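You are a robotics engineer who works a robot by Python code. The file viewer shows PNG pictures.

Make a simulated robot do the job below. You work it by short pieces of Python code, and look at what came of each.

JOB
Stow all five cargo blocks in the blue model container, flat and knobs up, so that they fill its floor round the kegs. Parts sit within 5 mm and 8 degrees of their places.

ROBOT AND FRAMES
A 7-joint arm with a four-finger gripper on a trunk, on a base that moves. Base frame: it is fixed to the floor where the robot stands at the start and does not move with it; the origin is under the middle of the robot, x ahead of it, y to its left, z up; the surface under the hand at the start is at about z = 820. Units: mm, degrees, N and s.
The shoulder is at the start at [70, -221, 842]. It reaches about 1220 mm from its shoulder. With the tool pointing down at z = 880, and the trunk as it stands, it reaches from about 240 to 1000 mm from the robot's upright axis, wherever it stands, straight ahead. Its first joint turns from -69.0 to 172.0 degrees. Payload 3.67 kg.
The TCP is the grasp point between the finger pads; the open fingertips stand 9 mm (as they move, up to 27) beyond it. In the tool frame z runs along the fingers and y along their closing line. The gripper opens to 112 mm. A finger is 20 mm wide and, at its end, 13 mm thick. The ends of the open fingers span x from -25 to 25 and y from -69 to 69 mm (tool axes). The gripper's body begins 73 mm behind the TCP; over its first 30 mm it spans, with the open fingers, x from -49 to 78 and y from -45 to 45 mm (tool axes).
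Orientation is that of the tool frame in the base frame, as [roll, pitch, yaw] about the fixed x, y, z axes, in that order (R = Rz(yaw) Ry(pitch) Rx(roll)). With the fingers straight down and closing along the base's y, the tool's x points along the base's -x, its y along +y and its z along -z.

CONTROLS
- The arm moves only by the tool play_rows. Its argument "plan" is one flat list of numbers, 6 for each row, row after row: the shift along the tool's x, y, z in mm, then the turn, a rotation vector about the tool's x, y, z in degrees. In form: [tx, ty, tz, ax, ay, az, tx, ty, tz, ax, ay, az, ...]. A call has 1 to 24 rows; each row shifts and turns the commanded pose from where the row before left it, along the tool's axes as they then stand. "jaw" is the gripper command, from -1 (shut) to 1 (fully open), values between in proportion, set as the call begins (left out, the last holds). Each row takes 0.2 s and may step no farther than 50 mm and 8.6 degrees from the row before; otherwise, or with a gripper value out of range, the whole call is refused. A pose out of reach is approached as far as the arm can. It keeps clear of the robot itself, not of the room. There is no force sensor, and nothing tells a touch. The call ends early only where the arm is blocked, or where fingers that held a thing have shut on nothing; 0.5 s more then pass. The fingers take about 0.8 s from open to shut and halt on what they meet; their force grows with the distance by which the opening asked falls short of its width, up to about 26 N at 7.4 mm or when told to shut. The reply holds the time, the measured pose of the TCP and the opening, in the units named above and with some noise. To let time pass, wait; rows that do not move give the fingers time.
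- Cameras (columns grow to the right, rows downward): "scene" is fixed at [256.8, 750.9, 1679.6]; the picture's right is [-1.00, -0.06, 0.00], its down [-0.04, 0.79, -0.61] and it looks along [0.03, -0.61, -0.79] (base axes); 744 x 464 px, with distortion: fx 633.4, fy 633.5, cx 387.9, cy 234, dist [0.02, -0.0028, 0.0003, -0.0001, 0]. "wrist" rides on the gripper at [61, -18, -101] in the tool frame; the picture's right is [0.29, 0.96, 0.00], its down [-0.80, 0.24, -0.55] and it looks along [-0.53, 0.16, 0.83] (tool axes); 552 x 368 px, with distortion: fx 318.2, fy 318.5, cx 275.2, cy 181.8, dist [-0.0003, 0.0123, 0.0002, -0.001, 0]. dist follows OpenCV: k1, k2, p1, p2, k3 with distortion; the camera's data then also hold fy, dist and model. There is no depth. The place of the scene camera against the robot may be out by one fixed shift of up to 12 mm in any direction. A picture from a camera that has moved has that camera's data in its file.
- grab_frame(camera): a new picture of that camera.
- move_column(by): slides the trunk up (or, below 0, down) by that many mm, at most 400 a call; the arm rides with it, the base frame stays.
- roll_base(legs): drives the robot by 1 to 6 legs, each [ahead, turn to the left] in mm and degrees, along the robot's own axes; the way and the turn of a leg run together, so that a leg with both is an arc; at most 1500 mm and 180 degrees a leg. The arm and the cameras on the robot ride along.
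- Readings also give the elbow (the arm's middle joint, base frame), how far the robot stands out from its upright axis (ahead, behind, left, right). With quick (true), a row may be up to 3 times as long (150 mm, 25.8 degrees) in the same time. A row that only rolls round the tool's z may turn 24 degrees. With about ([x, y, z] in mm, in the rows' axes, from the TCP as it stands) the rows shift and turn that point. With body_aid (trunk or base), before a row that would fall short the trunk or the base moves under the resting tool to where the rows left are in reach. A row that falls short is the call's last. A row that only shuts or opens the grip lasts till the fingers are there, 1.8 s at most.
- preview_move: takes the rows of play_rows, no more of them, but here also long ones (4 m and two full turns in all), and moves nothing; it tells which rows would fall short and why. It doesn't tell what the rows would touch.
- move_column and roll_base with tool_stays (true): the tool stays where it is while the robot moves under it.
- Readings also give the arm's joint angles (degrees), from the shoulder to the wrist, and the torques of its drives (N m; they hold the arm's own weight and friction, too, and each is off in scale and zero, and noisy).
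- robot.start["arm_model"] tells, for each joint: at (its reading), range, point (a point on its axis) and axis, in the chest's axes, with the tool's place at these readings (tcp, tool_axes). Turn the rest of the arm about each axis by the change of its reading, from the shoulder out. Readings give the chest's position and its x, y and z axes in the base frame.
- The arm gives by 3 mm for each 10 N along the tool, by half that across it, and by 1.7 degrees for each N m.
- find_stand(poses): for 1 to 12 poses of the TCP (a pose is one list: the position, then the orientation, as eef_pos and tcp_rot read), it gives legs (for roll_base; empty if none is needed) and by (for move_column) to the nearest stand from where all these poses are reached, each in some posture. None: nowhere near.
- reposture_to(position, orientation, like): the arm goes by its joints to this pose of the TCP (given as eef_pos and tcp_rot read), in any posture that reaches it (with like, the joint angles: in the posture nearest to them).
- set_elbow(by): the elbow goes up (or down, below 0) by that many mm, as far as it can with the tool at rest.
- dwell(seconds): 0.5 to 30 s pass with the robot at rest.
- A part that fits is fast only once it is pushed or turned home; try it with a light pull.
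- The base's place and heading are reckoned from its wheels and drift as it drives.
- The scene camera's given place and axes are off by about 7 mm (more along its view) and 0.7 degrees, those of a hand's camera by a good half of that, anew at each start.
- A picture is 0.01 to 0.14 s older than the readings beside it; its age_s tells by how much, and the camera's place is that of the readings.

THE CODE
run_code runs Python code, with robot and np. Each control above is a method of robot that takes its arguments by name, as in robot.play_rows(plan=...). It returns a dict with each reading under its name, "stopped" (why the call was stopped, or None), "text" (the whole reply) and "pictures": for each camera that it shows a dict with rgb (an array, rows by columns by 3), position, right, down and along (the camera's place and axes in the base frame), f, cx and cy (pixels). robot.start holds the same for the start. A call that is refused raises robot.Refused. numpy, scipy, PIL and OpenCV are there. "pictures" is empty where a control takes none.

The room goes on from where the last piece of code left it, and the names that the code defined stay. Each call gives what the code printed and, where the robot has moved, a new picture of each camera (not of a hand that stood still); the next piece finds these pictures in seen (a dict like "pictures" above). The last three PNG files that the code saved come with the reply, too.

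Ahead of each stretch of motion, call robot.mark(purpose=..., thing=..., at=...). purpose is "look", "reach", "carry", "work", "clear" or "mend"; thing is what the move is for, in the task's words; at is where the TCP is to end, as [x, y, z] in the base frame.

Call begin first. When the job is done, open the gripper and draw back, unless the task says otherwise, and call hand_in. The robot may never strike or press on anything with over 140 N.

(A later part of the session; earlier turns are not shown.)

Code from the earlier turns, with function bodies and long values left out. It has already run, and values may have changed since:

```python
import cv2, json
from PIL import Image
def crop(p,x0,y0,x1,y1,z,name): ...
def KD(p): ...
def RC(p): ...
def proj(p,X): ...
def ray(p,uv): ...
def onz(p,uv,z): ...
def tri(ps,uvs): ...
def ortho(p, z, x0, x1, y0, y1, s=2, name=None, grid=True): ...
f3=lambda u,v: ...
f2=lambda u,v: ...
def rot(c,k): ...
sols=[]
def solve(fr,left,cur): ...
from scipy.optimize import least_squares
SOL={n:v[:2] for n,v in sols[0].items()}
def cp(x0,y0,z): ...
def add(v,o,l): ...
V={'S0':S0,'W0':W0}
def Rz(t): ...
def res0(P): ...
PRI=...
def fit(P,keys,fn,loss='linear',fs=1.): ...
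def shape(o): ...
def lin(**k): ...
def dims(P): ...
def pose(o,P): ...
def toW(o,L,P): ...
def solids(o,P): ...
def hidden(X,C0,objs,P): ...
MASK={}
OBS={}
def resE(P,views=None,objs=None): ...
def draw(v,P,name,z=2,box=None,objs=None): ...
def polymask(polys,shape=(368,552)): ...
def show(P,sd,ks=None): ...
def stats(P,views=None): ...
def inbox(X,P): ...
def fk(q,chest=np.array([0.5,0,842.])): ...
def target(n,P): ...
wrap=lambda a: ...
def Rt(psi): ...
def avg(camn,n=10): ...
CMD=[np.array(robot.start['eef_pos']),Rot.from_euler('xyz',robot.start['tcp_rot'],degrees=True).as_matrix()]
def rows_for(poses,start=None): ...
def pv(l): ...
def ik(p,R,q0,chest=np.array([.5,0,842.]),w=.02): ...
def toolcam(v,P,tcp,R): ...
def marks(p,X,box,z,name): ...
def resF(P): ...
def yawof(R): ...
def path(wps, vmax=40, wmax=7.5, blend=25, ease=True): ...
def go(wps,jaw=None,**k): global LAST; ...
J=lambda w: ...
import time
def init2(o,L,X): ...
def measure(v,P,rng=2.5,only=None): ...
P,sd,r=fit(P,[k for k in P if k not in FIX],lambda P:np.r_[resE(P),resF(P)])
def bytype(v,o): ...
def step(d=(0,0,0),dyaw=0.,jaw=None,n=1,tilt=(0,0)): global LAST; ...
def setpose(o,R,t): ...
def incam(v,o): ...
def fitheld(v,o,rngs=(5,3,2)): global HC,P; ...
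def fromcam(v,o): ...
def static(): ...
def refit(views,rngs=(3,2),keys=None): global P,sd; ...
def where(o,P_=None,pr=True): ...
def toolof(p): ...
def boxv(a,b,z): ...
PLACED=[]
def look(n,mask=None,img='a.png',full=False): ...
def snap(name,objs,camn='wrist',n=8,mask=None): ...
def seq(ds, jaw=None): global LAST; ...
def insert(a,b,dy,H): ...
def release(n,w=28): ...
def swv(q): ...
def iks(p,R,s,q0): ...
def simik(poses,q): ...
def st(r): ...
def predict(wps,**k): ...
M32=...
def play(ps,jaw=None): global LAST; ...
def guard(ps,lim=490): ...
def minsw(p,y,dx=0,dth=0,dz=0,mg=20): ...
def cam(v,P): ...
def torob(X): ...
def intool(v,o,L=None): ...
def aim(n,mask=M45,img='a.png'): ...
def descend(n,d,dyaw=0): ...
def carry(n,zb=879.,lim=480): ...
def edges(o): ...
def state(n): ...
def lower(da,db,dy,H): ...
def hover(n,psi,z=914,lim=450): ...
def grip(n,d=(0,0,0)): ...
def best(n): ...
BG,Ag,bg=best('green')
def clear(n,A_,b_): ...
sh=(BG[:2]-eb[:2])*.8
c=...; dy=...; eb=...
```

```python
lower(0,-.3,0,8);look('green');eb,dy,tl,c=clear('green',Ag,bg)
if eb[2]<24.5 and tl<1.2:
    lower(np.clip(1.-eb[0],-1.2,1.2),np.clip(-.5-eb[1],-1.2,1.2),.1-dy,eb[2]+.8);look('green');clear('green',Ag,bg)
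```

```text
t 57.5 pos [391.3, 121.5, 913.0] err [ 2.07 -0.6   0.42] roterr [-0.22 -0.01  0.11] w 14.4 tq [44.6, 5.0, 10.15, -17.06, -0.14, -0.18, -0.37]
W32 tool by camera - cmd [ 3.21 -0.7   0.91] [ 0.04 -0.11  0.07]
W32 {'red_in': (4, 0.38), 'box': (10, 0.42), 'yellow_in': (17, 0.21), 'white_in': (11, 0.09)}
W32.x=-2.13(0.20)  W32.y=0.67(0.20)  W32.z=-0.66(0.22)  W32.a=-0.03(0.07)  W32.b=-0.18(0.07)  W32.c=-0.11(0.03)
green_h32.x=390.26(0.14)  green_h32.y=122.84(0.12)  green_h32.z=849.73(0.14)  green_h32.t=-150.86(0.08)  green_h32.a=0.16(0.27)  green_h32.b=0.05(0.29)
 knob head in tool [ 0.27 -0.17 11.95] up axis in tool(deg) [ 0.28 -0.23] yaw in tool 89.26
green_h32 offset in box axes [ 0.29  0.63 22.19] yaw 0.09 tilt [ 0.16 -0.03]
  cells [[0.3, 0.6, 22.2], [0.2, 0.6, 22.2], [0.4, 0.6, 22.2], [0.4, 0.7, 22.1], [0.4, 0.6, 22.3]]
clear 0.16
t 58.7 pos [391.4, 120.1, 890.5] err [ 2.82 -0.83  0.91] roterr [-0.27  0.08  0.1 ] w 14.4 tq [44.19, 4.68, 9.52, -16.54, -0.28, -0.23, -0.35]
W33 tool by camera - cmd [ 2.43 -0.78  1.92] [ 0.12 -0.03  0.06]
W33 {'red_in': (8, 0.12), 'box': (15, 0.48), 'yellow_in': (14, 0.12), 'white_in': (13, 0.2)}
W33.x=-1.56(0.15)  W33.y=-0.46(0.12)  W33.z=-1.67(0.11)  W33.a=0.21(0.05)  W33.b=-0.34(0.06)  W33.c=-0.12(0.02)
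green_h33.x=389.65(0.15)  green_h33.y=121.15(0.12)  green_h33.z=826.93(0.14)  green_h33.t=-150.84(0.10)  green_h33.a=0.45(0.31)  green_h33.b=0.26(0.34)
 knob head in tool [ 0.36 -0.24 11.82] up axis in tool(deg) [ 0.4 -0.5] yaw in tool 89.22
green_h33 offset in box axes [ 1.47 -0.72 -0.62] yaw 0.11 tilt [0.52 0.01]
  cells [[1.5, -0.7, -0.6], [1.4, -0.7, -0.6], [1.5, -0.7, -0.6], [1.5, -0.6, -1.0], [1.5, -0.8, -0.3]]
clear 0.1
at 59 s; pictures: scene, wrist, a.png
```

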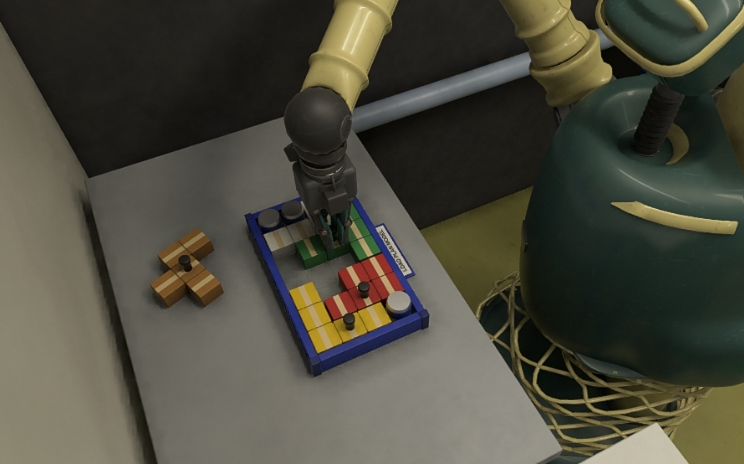

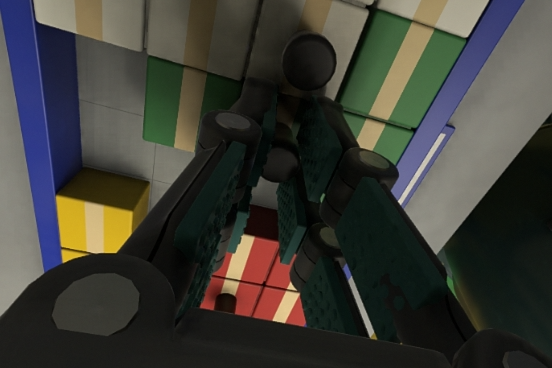

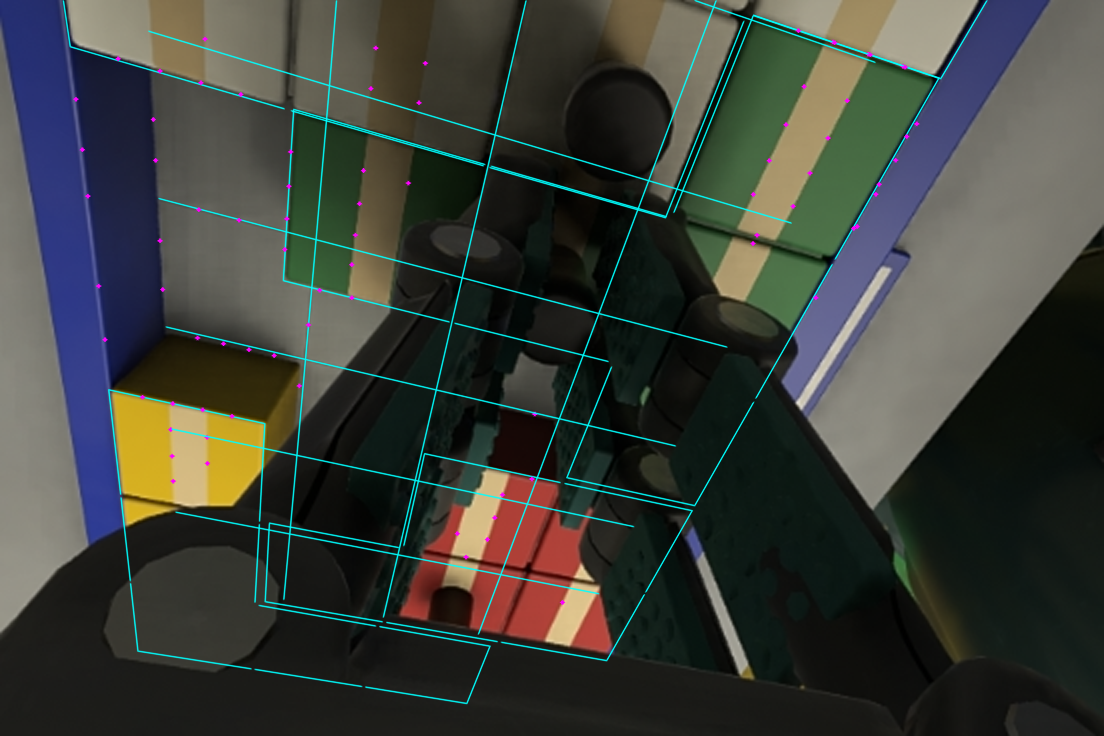

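```python
release('green',32)
hover('orange',-61)
time.sleep(1);d=aim('orange',M32)
snap('S34',['box']+PLACED,'scene');draw('S34',P,'b.png',5,(230,165,445,385),objs=PLACED)
```

```text
t 59.3 pos [391.6, 119.8, 890.3] err [ 3.02 -1.13  0.71] roterr [-0.18  0.13  0.1 ] w 32.5 q [145.8, 12.8, 61.7, 108.8, 141.5, 69.0, 132.9] tq [43.84, 4.7, 9.94, -15.96, -0.2, -0.19, -0.36]
pred a max/end 375 323
t 61.6 None pos [617.7, 183.9, 913.1] [180.0, 0.0, -61.0] q [131.7, 0.2, 58.9, 70.5, 139.7, 82.1, 115.6] tq [63.18, 8.04, 10.17, -16.05, -0.23, -0.24, -0.31] elbow [322.7, -196.7, 1172.0] a 329 swv 43 [-152.4, -3.8, 0.2] [-150.2, -3.1, 841.8] [1.0, 0.0012, -0.0003]
W34 tool by camera - cmd [ 4.13 -3.86 -1.17] [-0.02  0.01 -0.03]
W34 {'green_in': (15, 0.34), 'red_in': (4, 0.73), 'orange': (45, 0.13), 'box': (3, 0.15), 'white_in': (12, 0.09)}
W34.x=-1.80(0.09)  W34.y=0.27(0.18)  W34.z=0.46(0.13)  W34.a=0.06(0.05)  W34.b=-0.09(0.03)  W34.c=-0.18(0.03)
knob head from tcp [ -1.43   1.84 -42.55] tilt [ 0.04 -0.08  0.  ]
at 62 s; pictures: scene, wrist, a.png, b.png
```

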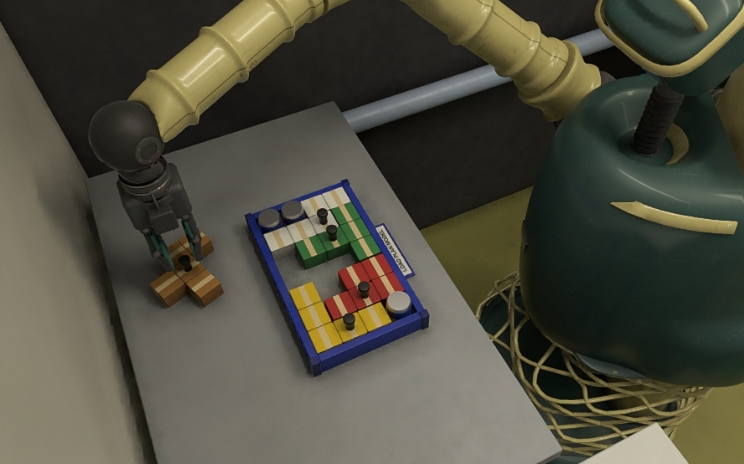

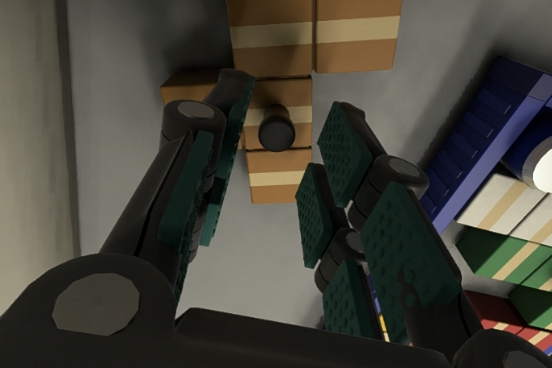

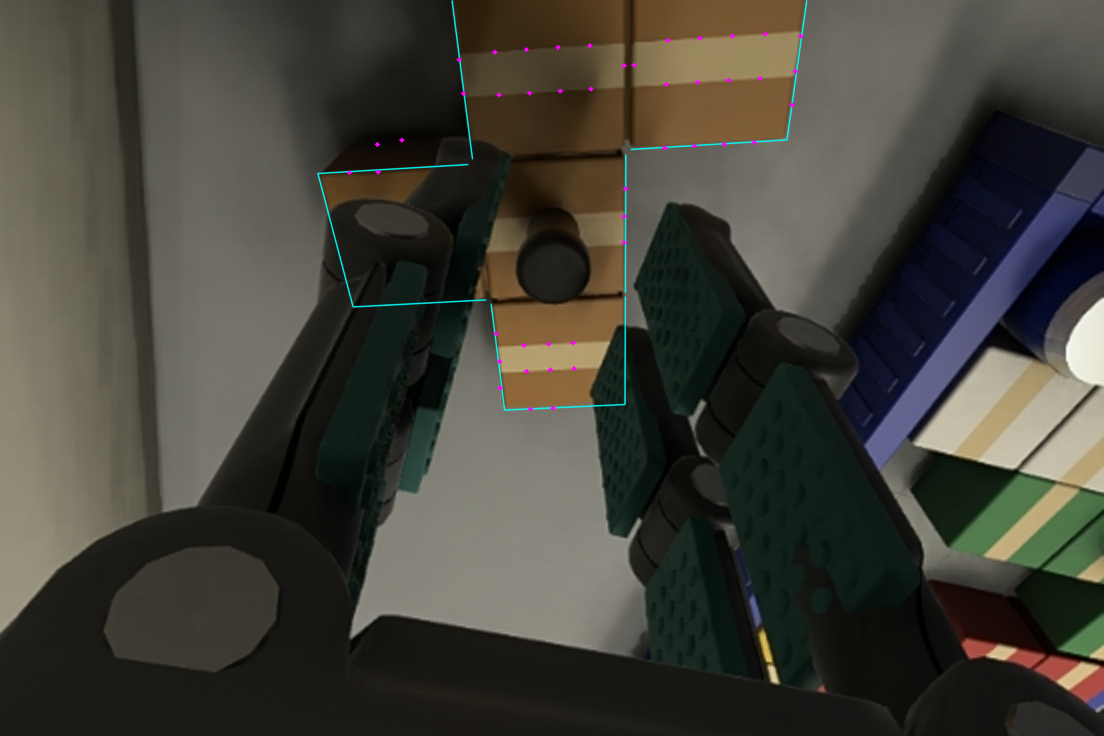

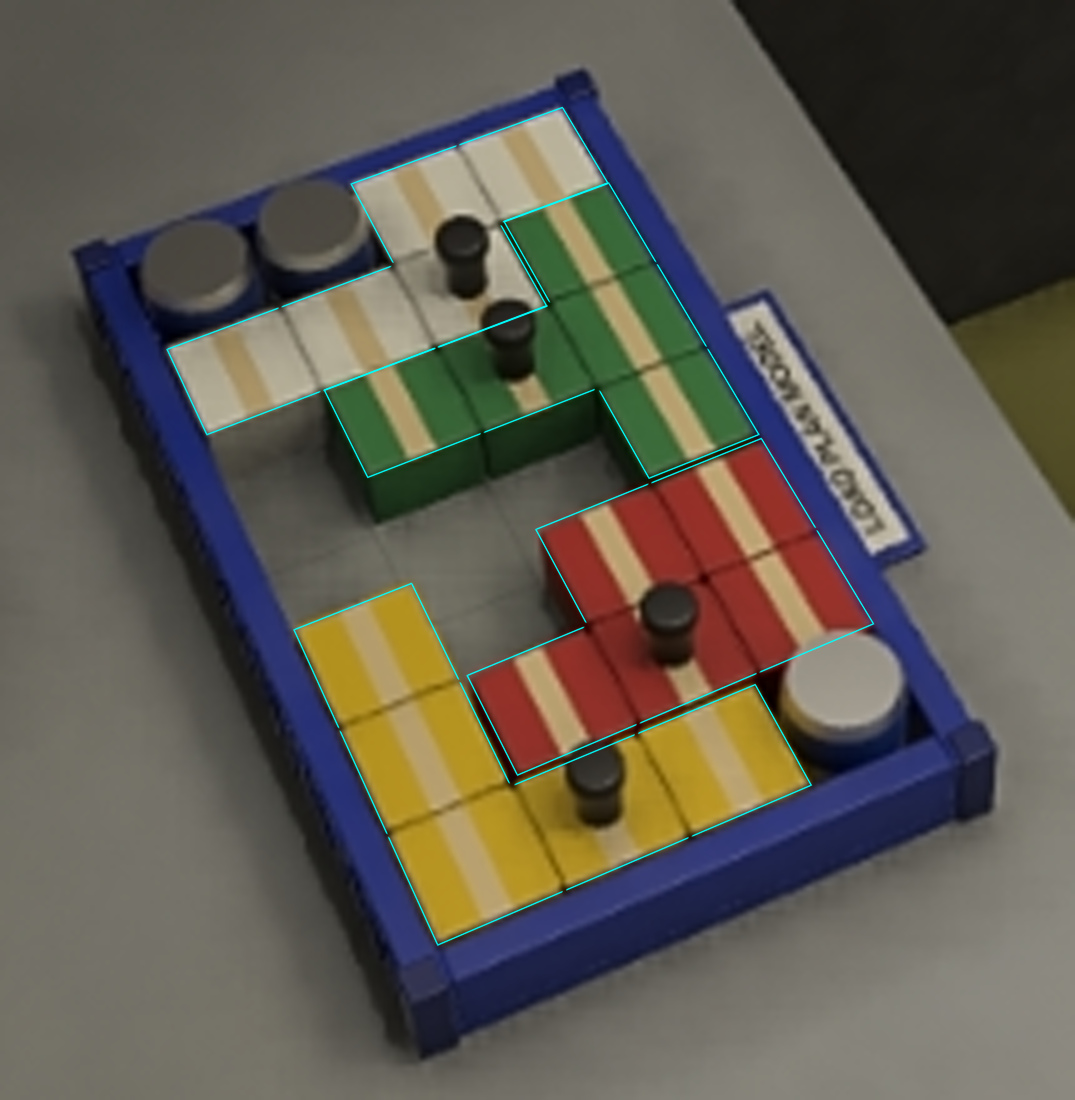

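```python
for k in list(PRI):
    if k[0]=='W' and k[-1] in 'xy' and int(k[1:-2])>=29: PRI[k]=(PRI[k][0],.9)
refit(['S34','W34'],(2,))
for o in PLACED: where(o)
BO,Ao,bo=best('orange')
d=intool('W34','orange',[0,0,P['h']+22])[1];print(d)
d=descend('orange',d)
if np.linalg.norm(d[:2])<2.6: o=grip('orange',d)
```

```text
S34 {'green_in': (12, 0.05), 'red_in': (9, 0.07), 'yellow_in': (10, 0.03), 'box': (14, 0.22), 'white_in': (8, 0.1)}
W34 {'green_in': (15, 0.04), 'red_in': (4, 0.28), 'orange': (45, 0.1), 'box': (3, 0.24), 'white_in': (12, 0.08)}
red_in offset in box axes [ 0.48 -1.3   0.  ] yaw 0.3 tilt [0. 0.]
  cells [[0.5, -1.3, 0.0], [0.3, -1.3, 0.0], [0.7, -1.3, 0.0], [0.5, -1.1, 0.0], [0.7, -1.1, 0.0]]
yellow_in offset in box axes [-0.6   0.61  0.  ] yaw -0.07 tilt [0. 0.]
  cells [[-0.6, 0.6, 0.0], [-0.6, 0.6, 0.0], [-0.6, 0.6, 0.0], [-0.6, 0.6, 0.0], [-0.6, 0.5, 0.0]]
white_in offset in box axes [ 0.91 -0.12  0.  ] yaw 0.18 tilt [0. 0.]
  cells [[0.9, -0.1, 0.0], [0.8, -0.1, 0.0], [0.7, -0.1, 0.0], [0.9, 0.0, 0.0], [1.0, 0.0, 0.0]]
green_in offset in box axes [ 2.2  -0.42  0.  ] yaw 0.05 tilt [0. 0.]
  cells [[2.2, -0.4, 0.0], [2.2, -0.4, 0.0], [2.2, -0.4, 0.0], [2.2, -0.4, 0.0], [2.2, -0.5, 0.0]]
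best [ 0.68 -0.35  0.27] least clearance 1.318852683114966
[ -1.41   1.81 -42.51]
t 62.6 pos [615.1, 186.3, 881.5] err [ 1.71 -1.96 -0.99] roterr [-0.04 -0.14  0.  ] w 32.5 tq [61.73, 7.19, 10.7, -16.09, -0.05, -0.12, -0.42]
W35 tool by camera - cmd [ 2.07 -2.22 -1.05] [-0.    0.01 -0.18]
W35 {'red_in': (3, 0.14), 'orange': (41, 0.08), 'green_in': (9, 0.76), 'white_in': (8, 0.06)}
W35.x=-0.44(0.08)  W35.y=0.37(0.14)  W35.z=0.82(0.13)  W35.a=0.01(0.06)  W35.b=-0.10(0.04)  W35.c=0.02(0.03)
knob head from tcp [  0.87  -1.4  -11.41] tilt [ 0.01 -0.1   0.  ]
t 63.2 pos [616.6, 186.4, 881.7] err [ 2.42 -0.61 -0.79] roterr [-0.09 -0.05 -0.  ] w 14.1 tq [62.85, 7.62, 10.63, -16.49, -0.09, -0.11, -0.36]
W36 tool by camera - cmd [ 3.17 -0.87 -0.85] [ 0.02 -0.01  0.01]
orange_h36.x=614.79(0.11)  orange_h36.y=186.08(0.09)  orange_h36.z=820.39(0.13)  orange_h36.t=-41.21(0.05)  orange_h36.a=0.01(0.15)  orange_h36.b=0.00(0.16)
 knob head in tool [-0.23  0.02 10.77] up axis in tool(deg) [ 0.   -0.02] yaw in tool 340.25
W36 {'orange_h36': (44, 0.1)}
at 63 s; pictures: scene, wrist, a.png
```

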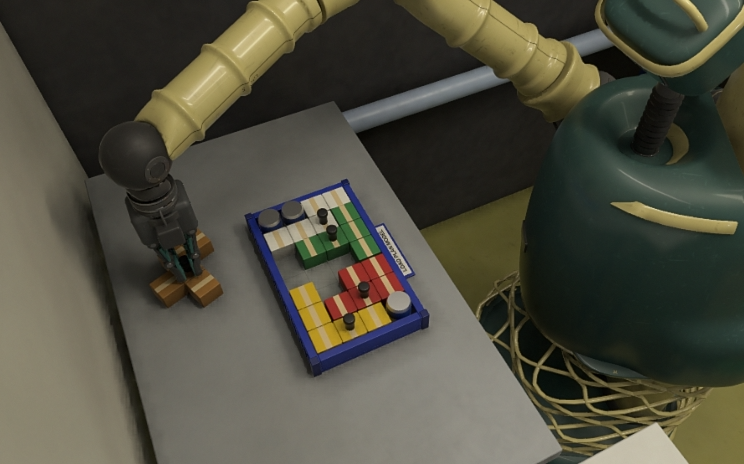

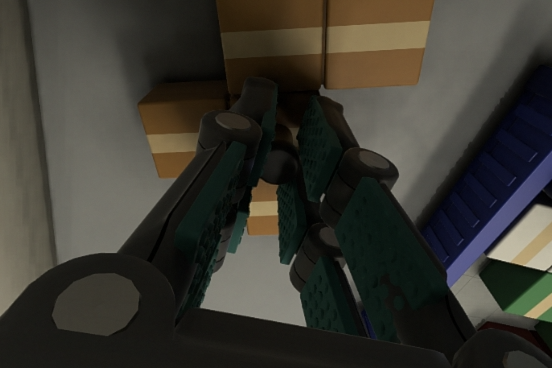

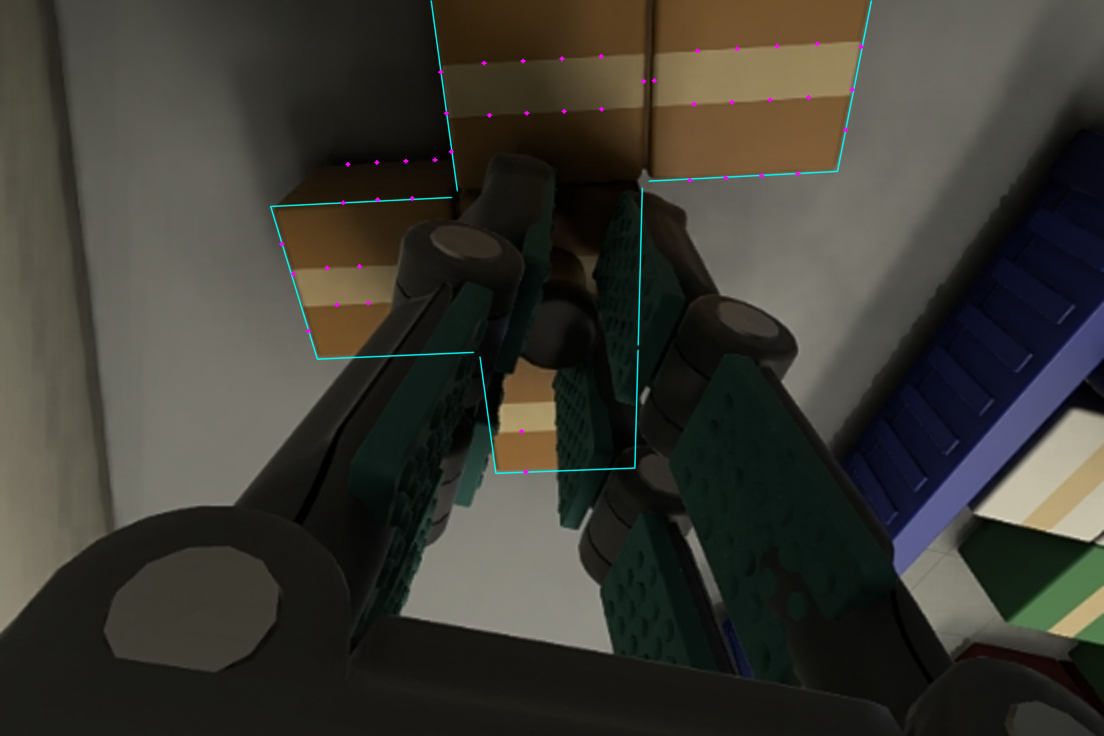

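```python
carry('orange',zb=872.)
look('orange');eb,dy,tl,c=clear('orange',Ao,bo)
```

```text
to [404.85 178.02 932.66] 369.25230015518935 err [ 0.74 -1.13 -0.14]
pred a max/end 397 397
t 66.4 None pos [406.9, 178.3, 930.6] [-179.9, 0.0, 9.1] q [134.0, 11.2, 77.1, 99.4, 132.4, 82.0, 70.9] tq [51.59, 5.94, 13.24, -15.04, -0.2, -0.25, -0.34] elbow [296.3, -285.4, 1196.8] a 393 swv 55 [-152.4, -3.8, 0.2] [-150.2, -3.0, 841.8] [1.0, 0.0012, -0.0004]
W37 tool by camera - cmd [ 4.34  0.42 -1.15] [ 0.06  0.   -0.15]
W37 {'green_in': (4, 0.28), 'red_in': (4, 0.06), 'yellow_in': (36, 0.1), 'box': (6, 0.61), 'white_in': (29, 0.07)}
W37.x=-1.42(0.14)  W37.y=-0.54(0.14)  W37.z=0.05(0.13)  W37.a=0.04(0.03)  W37.b=0.03(0.05)  W37.c=-0.05(0.01)
orange_h37.x=406.62(0.09)  orange_h37.y=178.75(0.10)  orange_h37.z=869.66(0.12)  orange_h37.t=29.07(0.05)  orange_h37.a=-0.09(0.16)  orange_h37.b=0.06(0.14)
 knob head in tool [-0.23 -0.1  10.8 ] up axis in tool(deg) [ 0.06 -0.19] yaw in tool 340.01
orange_h37 offset in box axes [-0.66  2.06 42.  ] yaw 0.03 tilt [-0.05  0.1 ]
  cells [[-0.7, 2.1, 42.0], [-0.7, 2.1, 41.9], [-0.7, 2.1, 42.0], [-0.6, 2.1, 42.1], [-0.7, 2.0, 42.0]]
clear -0.84
at 66 s; pictures: scene, wrist, a.png
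```

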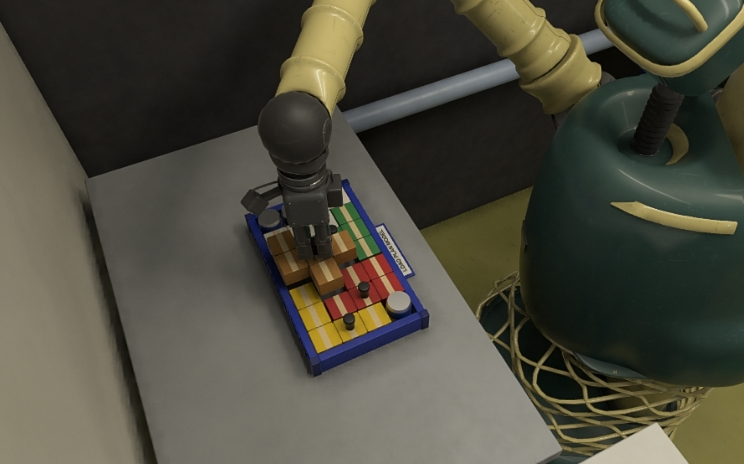

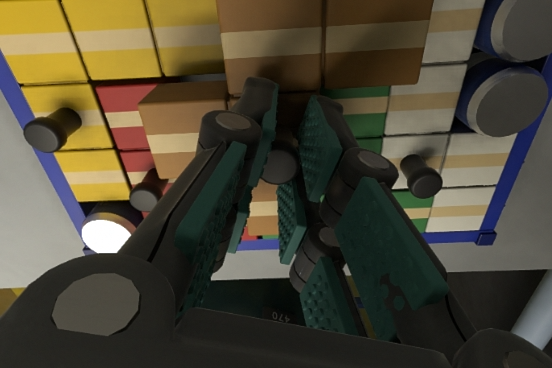

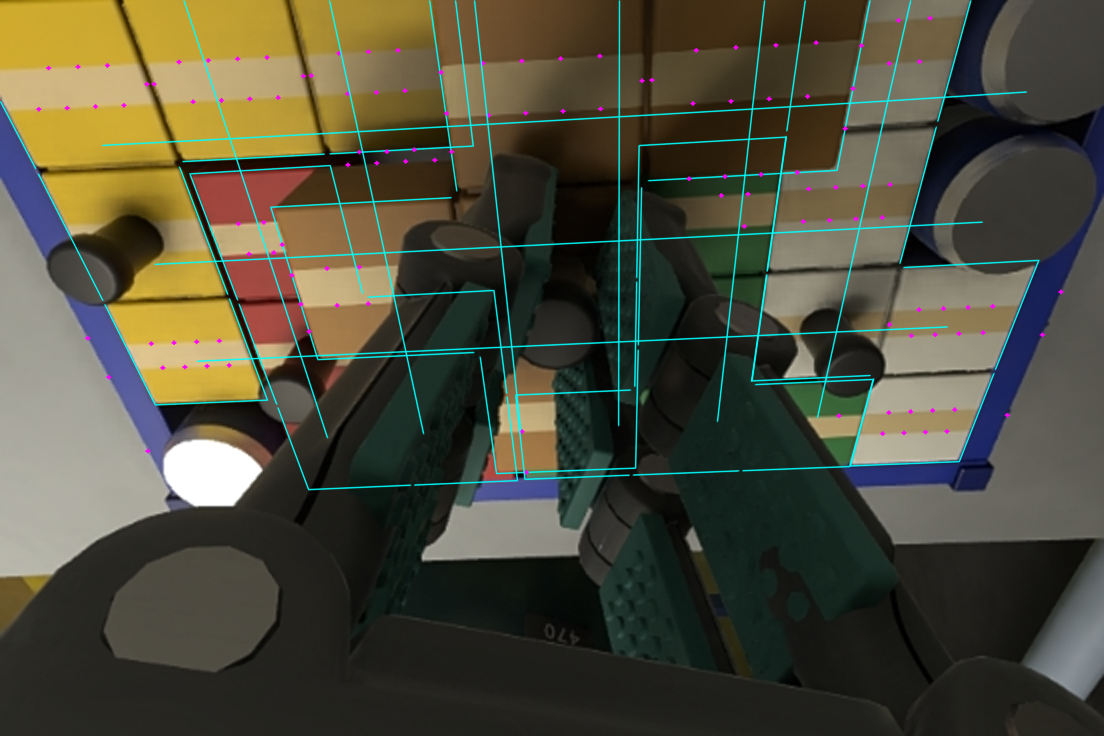

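```python
sh=(BO[:2]-eb[:2])*.9;seq([(boxv(sh[0],sh[1],-z),.2-dy) for z in(4,eb[2]-32)])
look('orange');eb,dy,tl,c=clear('orange',Ao,bo)
if c>.4:
    sh=(BO[:2]-eb[:2])*.6
    lower(sh[0],sh[1],0,10);look('orange');eb,dy,tl,c=clear('orange',Ao,bo)
```

```text
t 67.2 pos [406.0, 176.8, 923.2] err [2.46 0.89 0.54] roterr [ 0.11 -0.08 -0.42] w 14.1 tq [51.32, 5.77, 13.0, -15.01, -0.18, -0.25, -0.3]
W38 tool by camera - cmd [3.39 0.08 1.05] [ 0.12  0.03 -0.36]
W38 {'green_in': (4, 0.22), 'red_in': (4, 0.05), 'yellow_in': (35, 0.12), 'box': (7, 0.47), 'white_in': (26, 0.08)}
W38.x=-1.16(0.14)  W38.y=-0.24(0.14)  W38.z=-0.72(0.14)  W38.a=0.01(0.03)  W38.b=-0.03(0.06)  W38.c=-0.07(0.01)
orange_h38.x=404.78(0.09)  orange_h38.y=176.56(0.10)  orange_h38.z=861.05(0.12)  orange_h38.t=29.03(0.05)  orange_h38.a=-0.06(0.16)  orange_h38.b=0.02(0.14)
 knob head in tool [-0.22 -0.09 10.79] up axis in tool(deg) [ 0.05 -0.19] yaw in tool 340.0
orange_h38 offset in box axes [ 0.36 -0.61 33.39] yaw -0.01 tilt [-0.05  0.05]
  cells [[0.4, -0.6, 33.4], [0.4, -0.6, 33.4], [0.4, -0.6, 33.4], [0.4, -0.6, 33.4], [0.4, -0.6, 33.4]]
clear 1.11
t 68.3 pos [404.4, 174.9, 912.1] err [ 0.63 -0.92 -0.56] roterr [ 0.02 -0.1   0.28] w 14.1 tq [50.71, 4.8, 13.3, -14.85, -0.05, -0.16, -0.34]
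W39 tool by camera - cmd [ 0.62 -0.89  0.93] [ 0.09 -0.01  0.04]
W39 {'green_in': (6, 0.43), 'red_in': (6, 0.06), 'yellow_in': (35, 0.11), 'box': (6, 0.53), 'white_in': (28, 0.06)}
W39.x=0.32(0.12)  W39.y=-0.20(0.13)  W39.z=-0.65(0.13)  W39.a=0.11(0.03)  W39.b=-0.06(0.05)  W39.c=-0.06(0.01)
orange_h39.x=403.84(0.09)  orange_h39.y=175.80(0.10)  orange_h39.z=850.94(0.12)  orange_h39.t=29.46(0.05)  orange_h39.a=0.00(0.16)  orange_h39.b=-0.07(0.14)
 knob head in tool [-0.23 -0.11 10.77] up axis in tool(deg) [ 0.03 -0.2 ] yaw in tool 339.99
orange_h39 offset in box axes [ 0.57 -1.79 23.29] yaw 0.41 tilt [-0.03 -0.06]
  cells [[0.6, -1.8, 23.3], [0.3, -1.8, 23.3], [0.3, -1.5, 23.4], [0.9, -1.8, 23.2], [0.6, -2.1, 23.3]]
clear -0.11
at 68 s; pictures: scene, wrist, a.png
```

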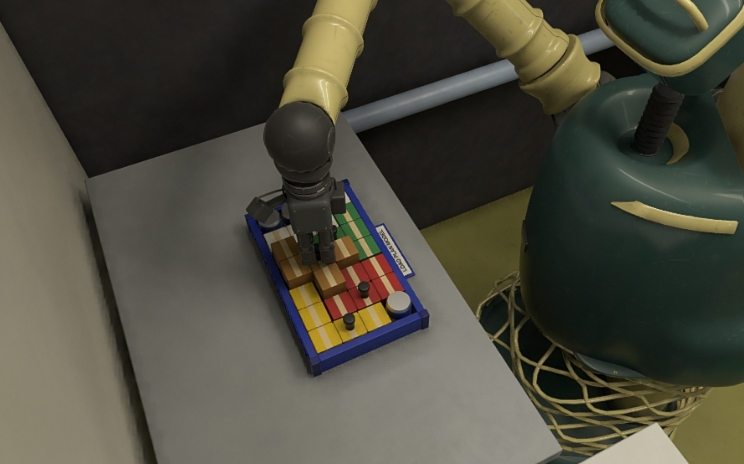

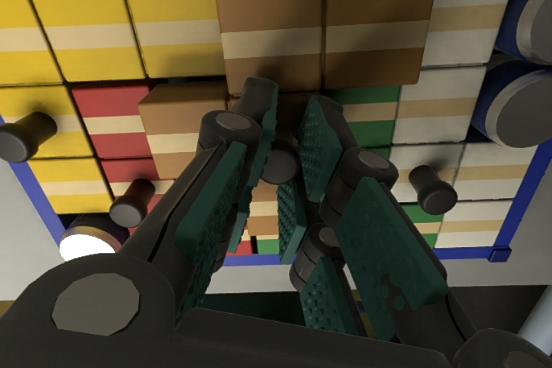

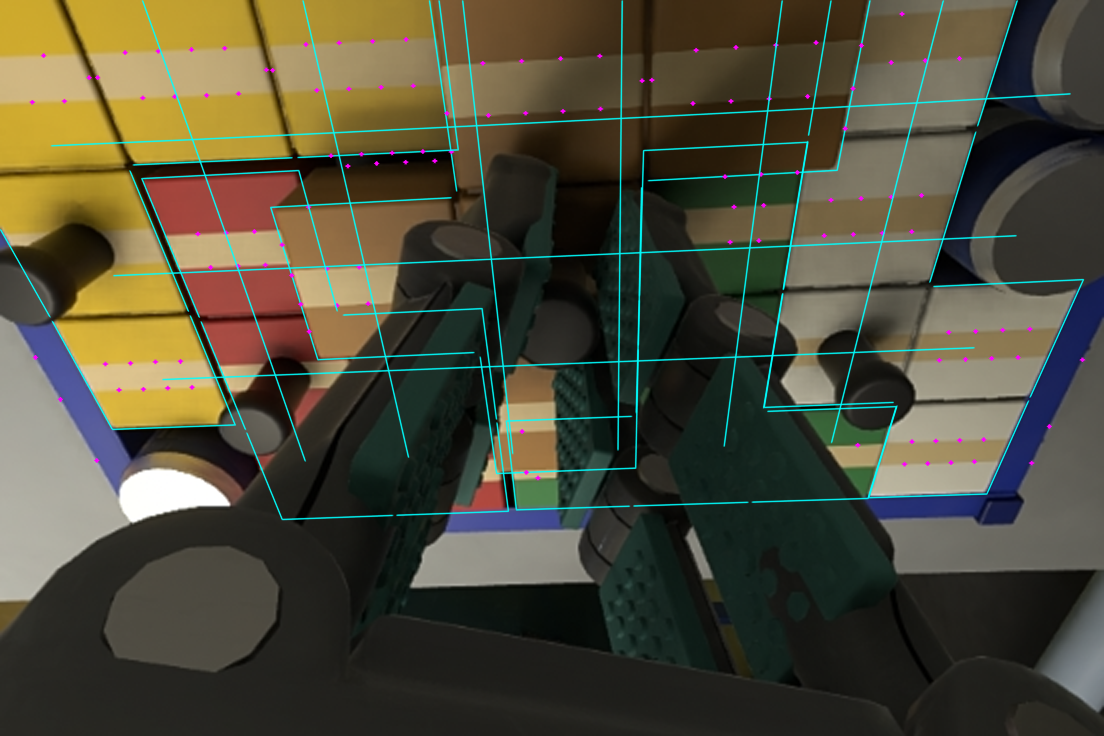

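```python
lower(0,1.1,-.2,eb[2]+.5);look('orange');eb,dy,tl,c=clear('orange',Ao,bo)
```

```text
t 69.3 pos [405.9, 176.2, 889.1] err [ 1.16 -0.15  0.23] roterr [-0.02  0.1  -0.22] w 14.1 tq [51.91, 4.65, 12.78, -13.73, -0.26, -0.16, -0.31]
W40 tool by camera - cmd [ 1.65 -1.23  0.01] [ 0.07  0.08 -0.27]
W40 {'green_in': (9, 0.49), 'red_in': (11, 0.05), 'yellow_in': (34, 0.11), 'box': (2, 0.65), 'white_in': (34, 0.08)}
W40.x=-0.13(0.08)  W40.y=0.21(0.08)  W40.z=0.98(0.10)  W40.a=0.10(0.02)  W40.b=-0.04(0.04)  W40.c=0.01(0.01)
orange_h40.x=405.30(0.10)  orange_h40.y=176.28(0.10)  orange_h40.z=827.77(0.13)  orange_h40.t=29.02(0.05)  orange_h40.a=-0.01(0.17)  orange_h40.b=0.05(0.15)
 knob head in tool [-0.21 -0.07 10.88] up axis in tool(deg) [ 0.04 -0.17] yaw in tool 339.97
orange_h40 offset in box axes [ 0.86 -0.29  0.12] yaw -0.02 tilt [0.02 0.05]
  cells [[0.9, -0.3, 0.1], [0.9, -0.3, 0.1], [0.9, -0.3, 0.1], [0.8, -0.3, 0.1], [0.9, -0.3, 0.1]]
clear 1.06
at 69 s; pictures: scene, wrist, a.png
```

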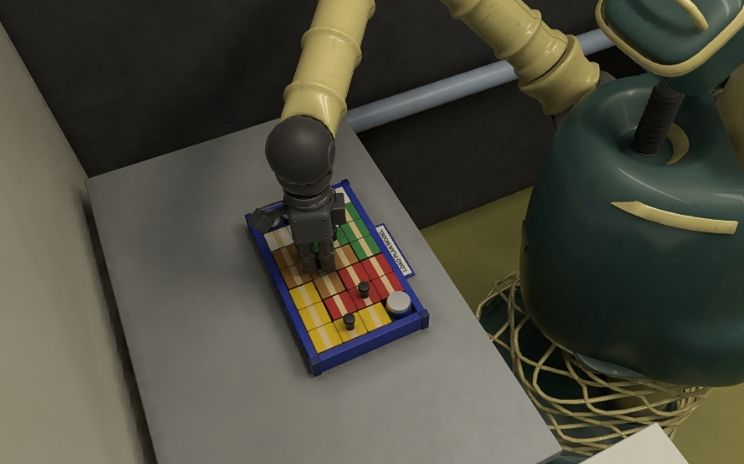

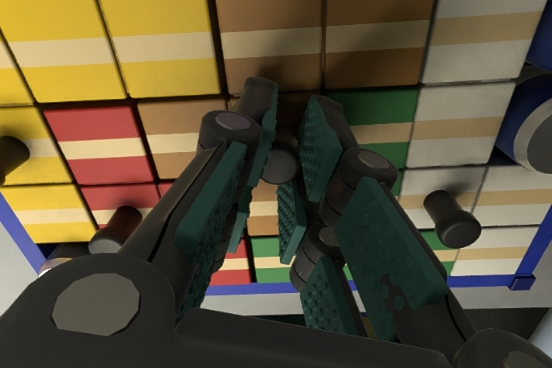

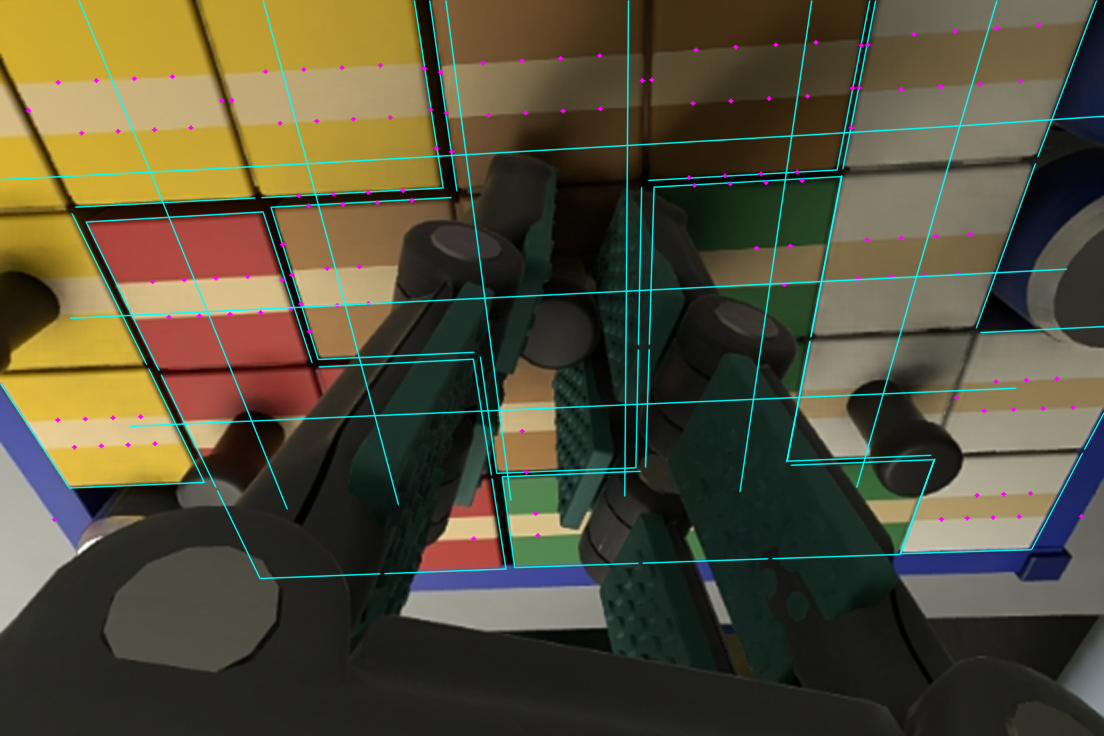

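```python
release('orange',30)
c=CMD[0].copy();robot.mark(purpose='clear',thing='orange cargo block',at=[c[0],c[1],1090])
ps=path([((c[0],c[1],1090),CMD[1])]);guard(ps,450);print([round(p[0][2]) for p in ps])
play(ps[:2]);play(ps[2:],1)
time.sleep(1.5)
snap('S41',['box']+PLACED,'scene')
for o in PLACED:
    ks=[o+'.'+k for k in 'xyt']
    for _ in range(2):
        measure('S41',P,2,[o])
        if o in OBS['S41']: P,s_,_r=fit(P,ks,lambda P:resE(P,['S41','W40'],[o]))
    where(o)
measure('S41',P,2);stats(P,['S41'])
draw('S41',P,'b.png',5,(230,165,445,385),objs=PLACED);crop(V['S41'],230,165,445,385,5,'a.png')
```

```text
t 69.9 pos [406.2, 176.1, 888.9] err [ 1.46 -0.25  0.03] roterr [-0.02  0.1  -0.22] w 29.9 q [131.9, 11.5, 75.8, 102.5, 129.7, 78.7, 72.7] tq [50.43, 5.23, 12.83, -13.91, -0.13, -0.13, -0.38]
pred a max/end 402 366
[904, 934, 971, 1008, 1045, 1075, 1090]
t 70.8 None pos [406.0, 175.1, 933.3] [-179.9, 0.1, 9.0] q [133.9, 11.7, 77.5, 99.7, 132.2, 82.3, 71.2] tq [51.11, 4.84, 12.88, -14.7, -0.16, -0.09, -0.33] elbow [297.3, -293.2, 1196.4] a 401 swv 55 [-152.4, -3.8, 0.2] [-150.2, -2.2, 842.6] [1.0, 0.0012, -0.0005]
t 72.3 None pos [406.7, 173.4, 1090.7] [179.7, 0.1, 9.1] q [140.1, 10.0, 81.9, 85.5, 138.9, 96.0, 65.4] tq [47.88, 6.52, 11.06, -15.86, -0.12, -0.1, -0.43] elbow [255.5, -275.2, 1236.9] a 365 swv 55 [-152.4, -3.8, 0.2] [-150.4, -2.2, 842.7] [1.0, 0.0011, -0.0003]
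red_in offset in box axes [-0.31 -1.31  0.  ] yaw 0.18 tilt [0. 0.]
  cells [[-0.3, -1.3, 0.0], [-0.4, -1.3, 0.0], [-0.2, -1.3, 0.0], [-0.3, -1.2, 0.0], [-0.2, -1.2, 0.0]]
yellow_in offset in box axes [-0.64  0.69  0.  ] yaw -0.16 tilt [0. 0.]
  cells [[-0.6, 0.7, 0.0], [-0.8, 0.7, 0.0], [-0.5, 0.7, 0.0], [-0.5, 0.6, 0.0], [-0.5, 0.5, 0.0]]
white_in offset in box axes [ 0.74 -0.08  0.  ] yaw 0.08 tilt [0. 0.]
  cells [[0.7, -0.1, 0.0], [0.7, -0.1, 0.0], [0.6, -0.1, 0.0], [0.7, -0.0, 0.0], [0.8, -0.0, 0.0]]
green_in offset in box axes [ 5.61 -0.65  0.  ] yaw 0.22 tilt [0. 0.]
  cells [[5.6, -0.6, 0.0], [5.5, -0.7, 0.0], [5.8, -0.6, 0.0], [5.8, -0.5, 0.0], [5.8, -0.8, 0.0]]
orange_in offset in box axes [ 1.35 -0.22  0.  ] yaw -0.0 tilt [0. 0.]
  cells [[1.3, -0.2, 0.0], [1.3, -0.2, 0.0], [1.3, -0.2, 0.0], [1.3, -0.2, 0.0], [1.3, -0.2, 0.0]]
S41 {'green_in': (9, 0.12), 'red_in': (8, 0.08), 'yellow_in': (8, 0.08), 'box': (10, 0.27), 'orange_in': (8, 0.02), 'white_in': (6, 0.07)}
at 72 s; pictures: scene, wrist, b.png, a.png
```

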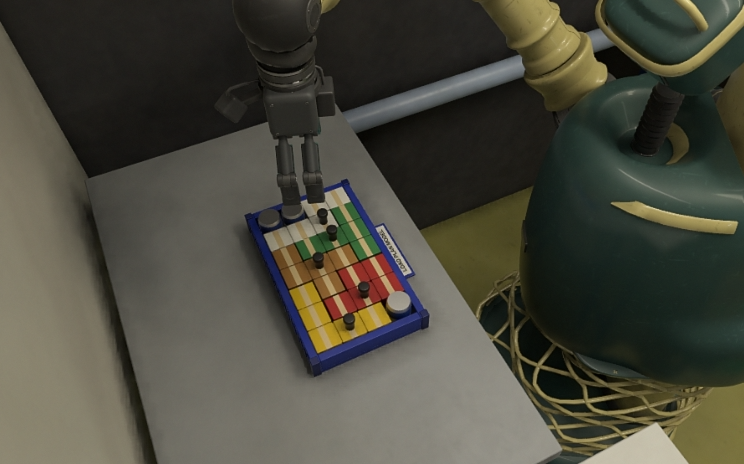

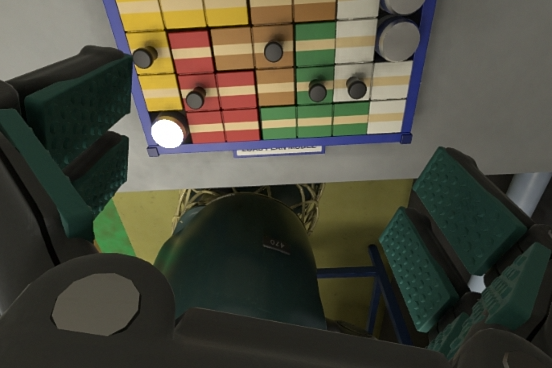

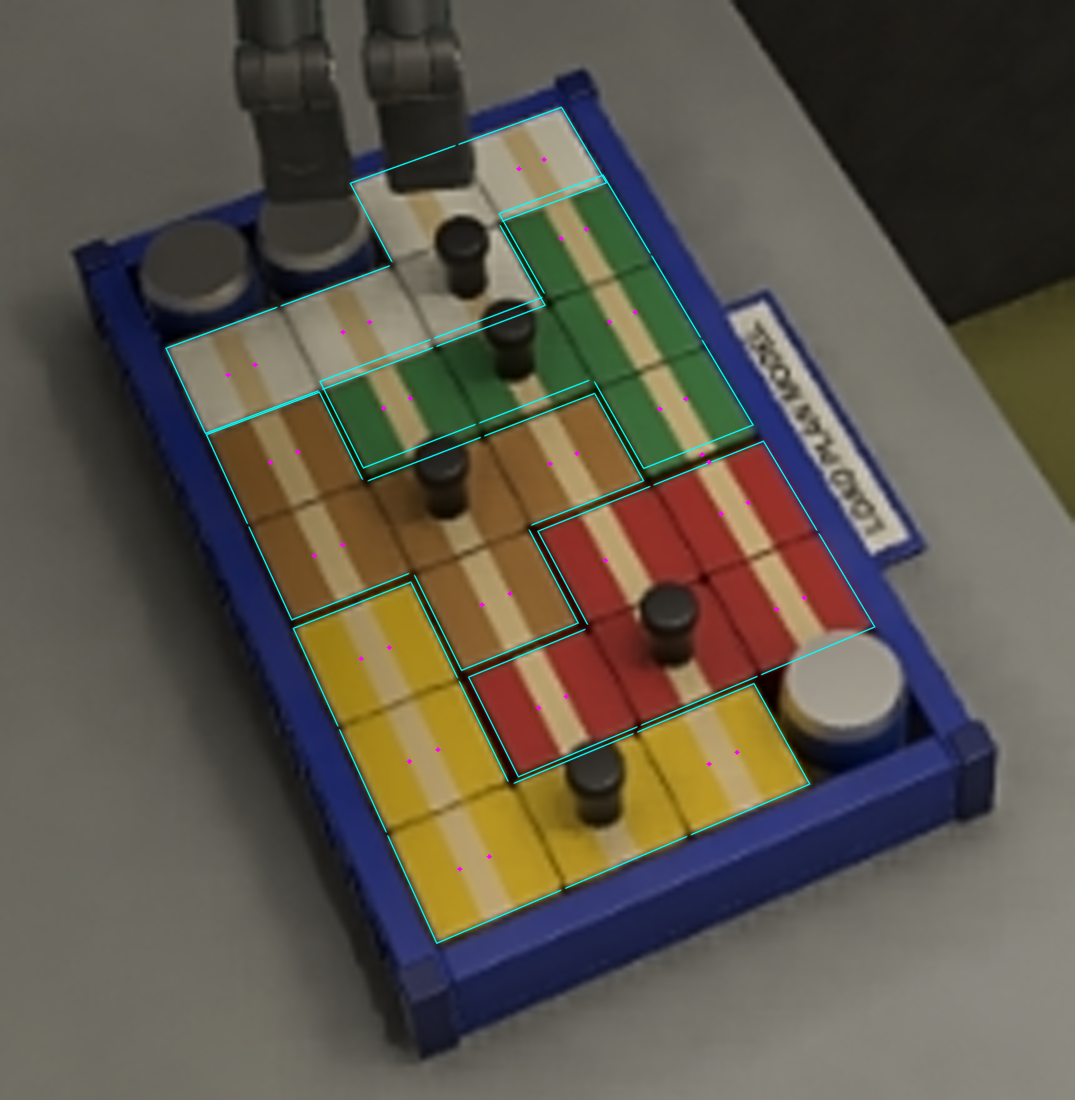

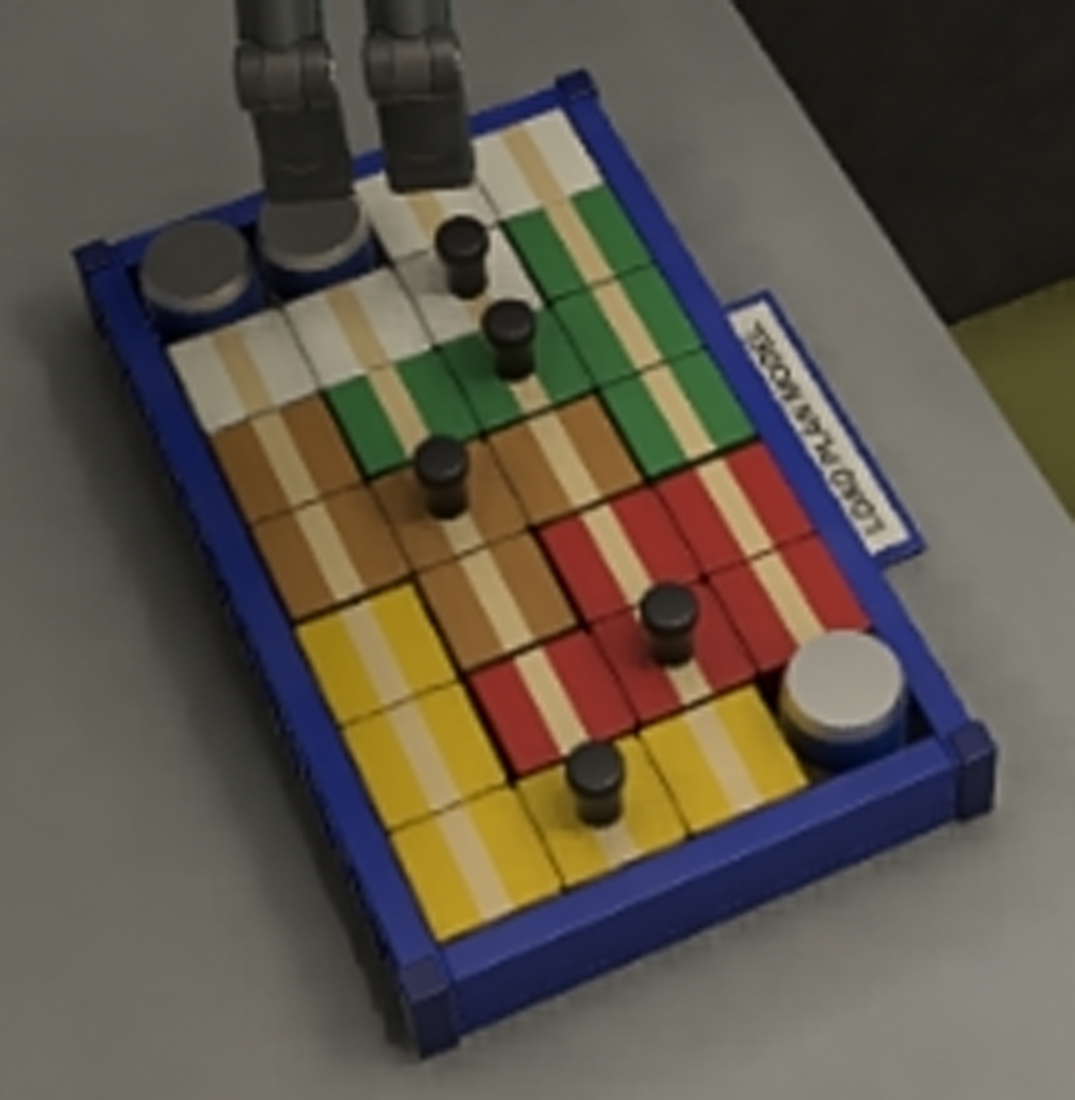

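```python
X,t=target('green',P);X=X+boxv(2,-.5,0);P['green_in.x'],P['green_in.y'],P['green_in.t']=X[0],X[1],t
snap('W41',['box']+PLACED,mask=MASK['W0']);refit(['W41'],(4,2),['W41.'+k for k in 'xyzabc']);q=cam('W41',P)
s=4;aa=np.arange(-15,296,1/s);bb=np.arange(175,-15,-1/s);Aa,Bb=np.meshgrid(aa,bb)
def rect(z):
    uv=proj(q,toW('box',np.stack([Aa,Bb,np.full_like(Aa,z)],-1),P)).astype(np.float32);return cv2.remap(q['rgb'],uv[...,0],uv[...,1],cv2.INTER_CUBIC)
im=rect(P['fl']+P['h'])
for i in range(8):
    for j in range(5): cv2.drawMarker(im,(int(round((i*P['c']+15)*s)),int(round((175-j*P['c'])*s))),(0,255,255),0,40,1)
Image.fromarray(im).save('a.png')
g=rect(P['fl']+P['h']).astype(float).mean(2)
for b0,ls in((20,(2,3,4,5,6)),(100,(1,2,3,4,5))):
    pr=g[int((175-b0-3)*s):int((175-b0+3)*s)].mean(0)
    print(b0,[(i,round(float(aa[m][np.argmin(pr[m])]-i*P['c']),1)) for i in ls for m in[np.abs(aa-i*P['c'])<7]])
```

```text
W41 tool by camera - cmd [ 2.48 -2.36  0.8 ] [-0.28  0.03 -0.17]
W41 {'green_in': (16, 0.1), 'red_in': (16, 0.05), 'yellow_in': (10, 0.05), 'box': (5, 0.62), 'orange_in': (11, 0.07), 'white_in': (13, 0.05)}
20 [(2, 0.2), (3, 1.1), (4, 2.3), (5, 2.3), (6, 1.5)]
100 [(1, -0.0), (2, 0.7), (3, 0.9), (4, 1.6), (5, 1.5)]
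at 72 s; pictures: a.png
```

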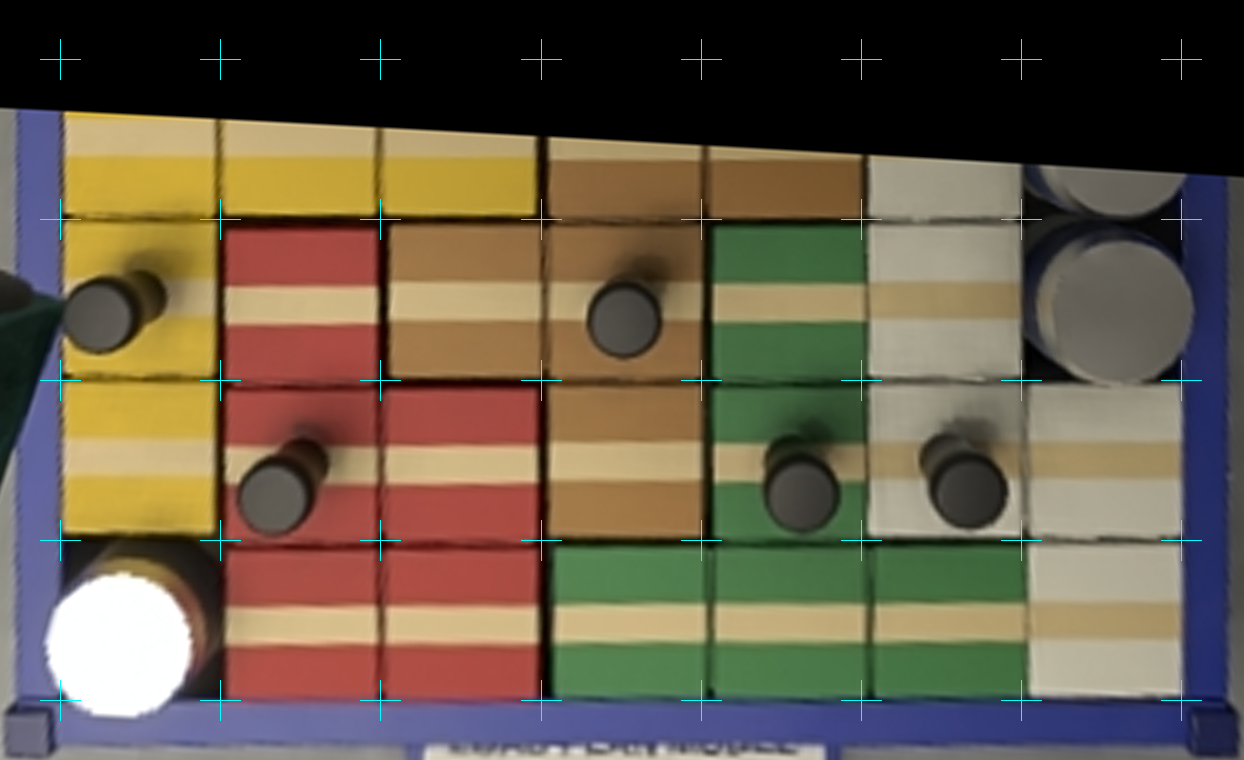

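Request:
hand_in()

```text
Handed in.
```

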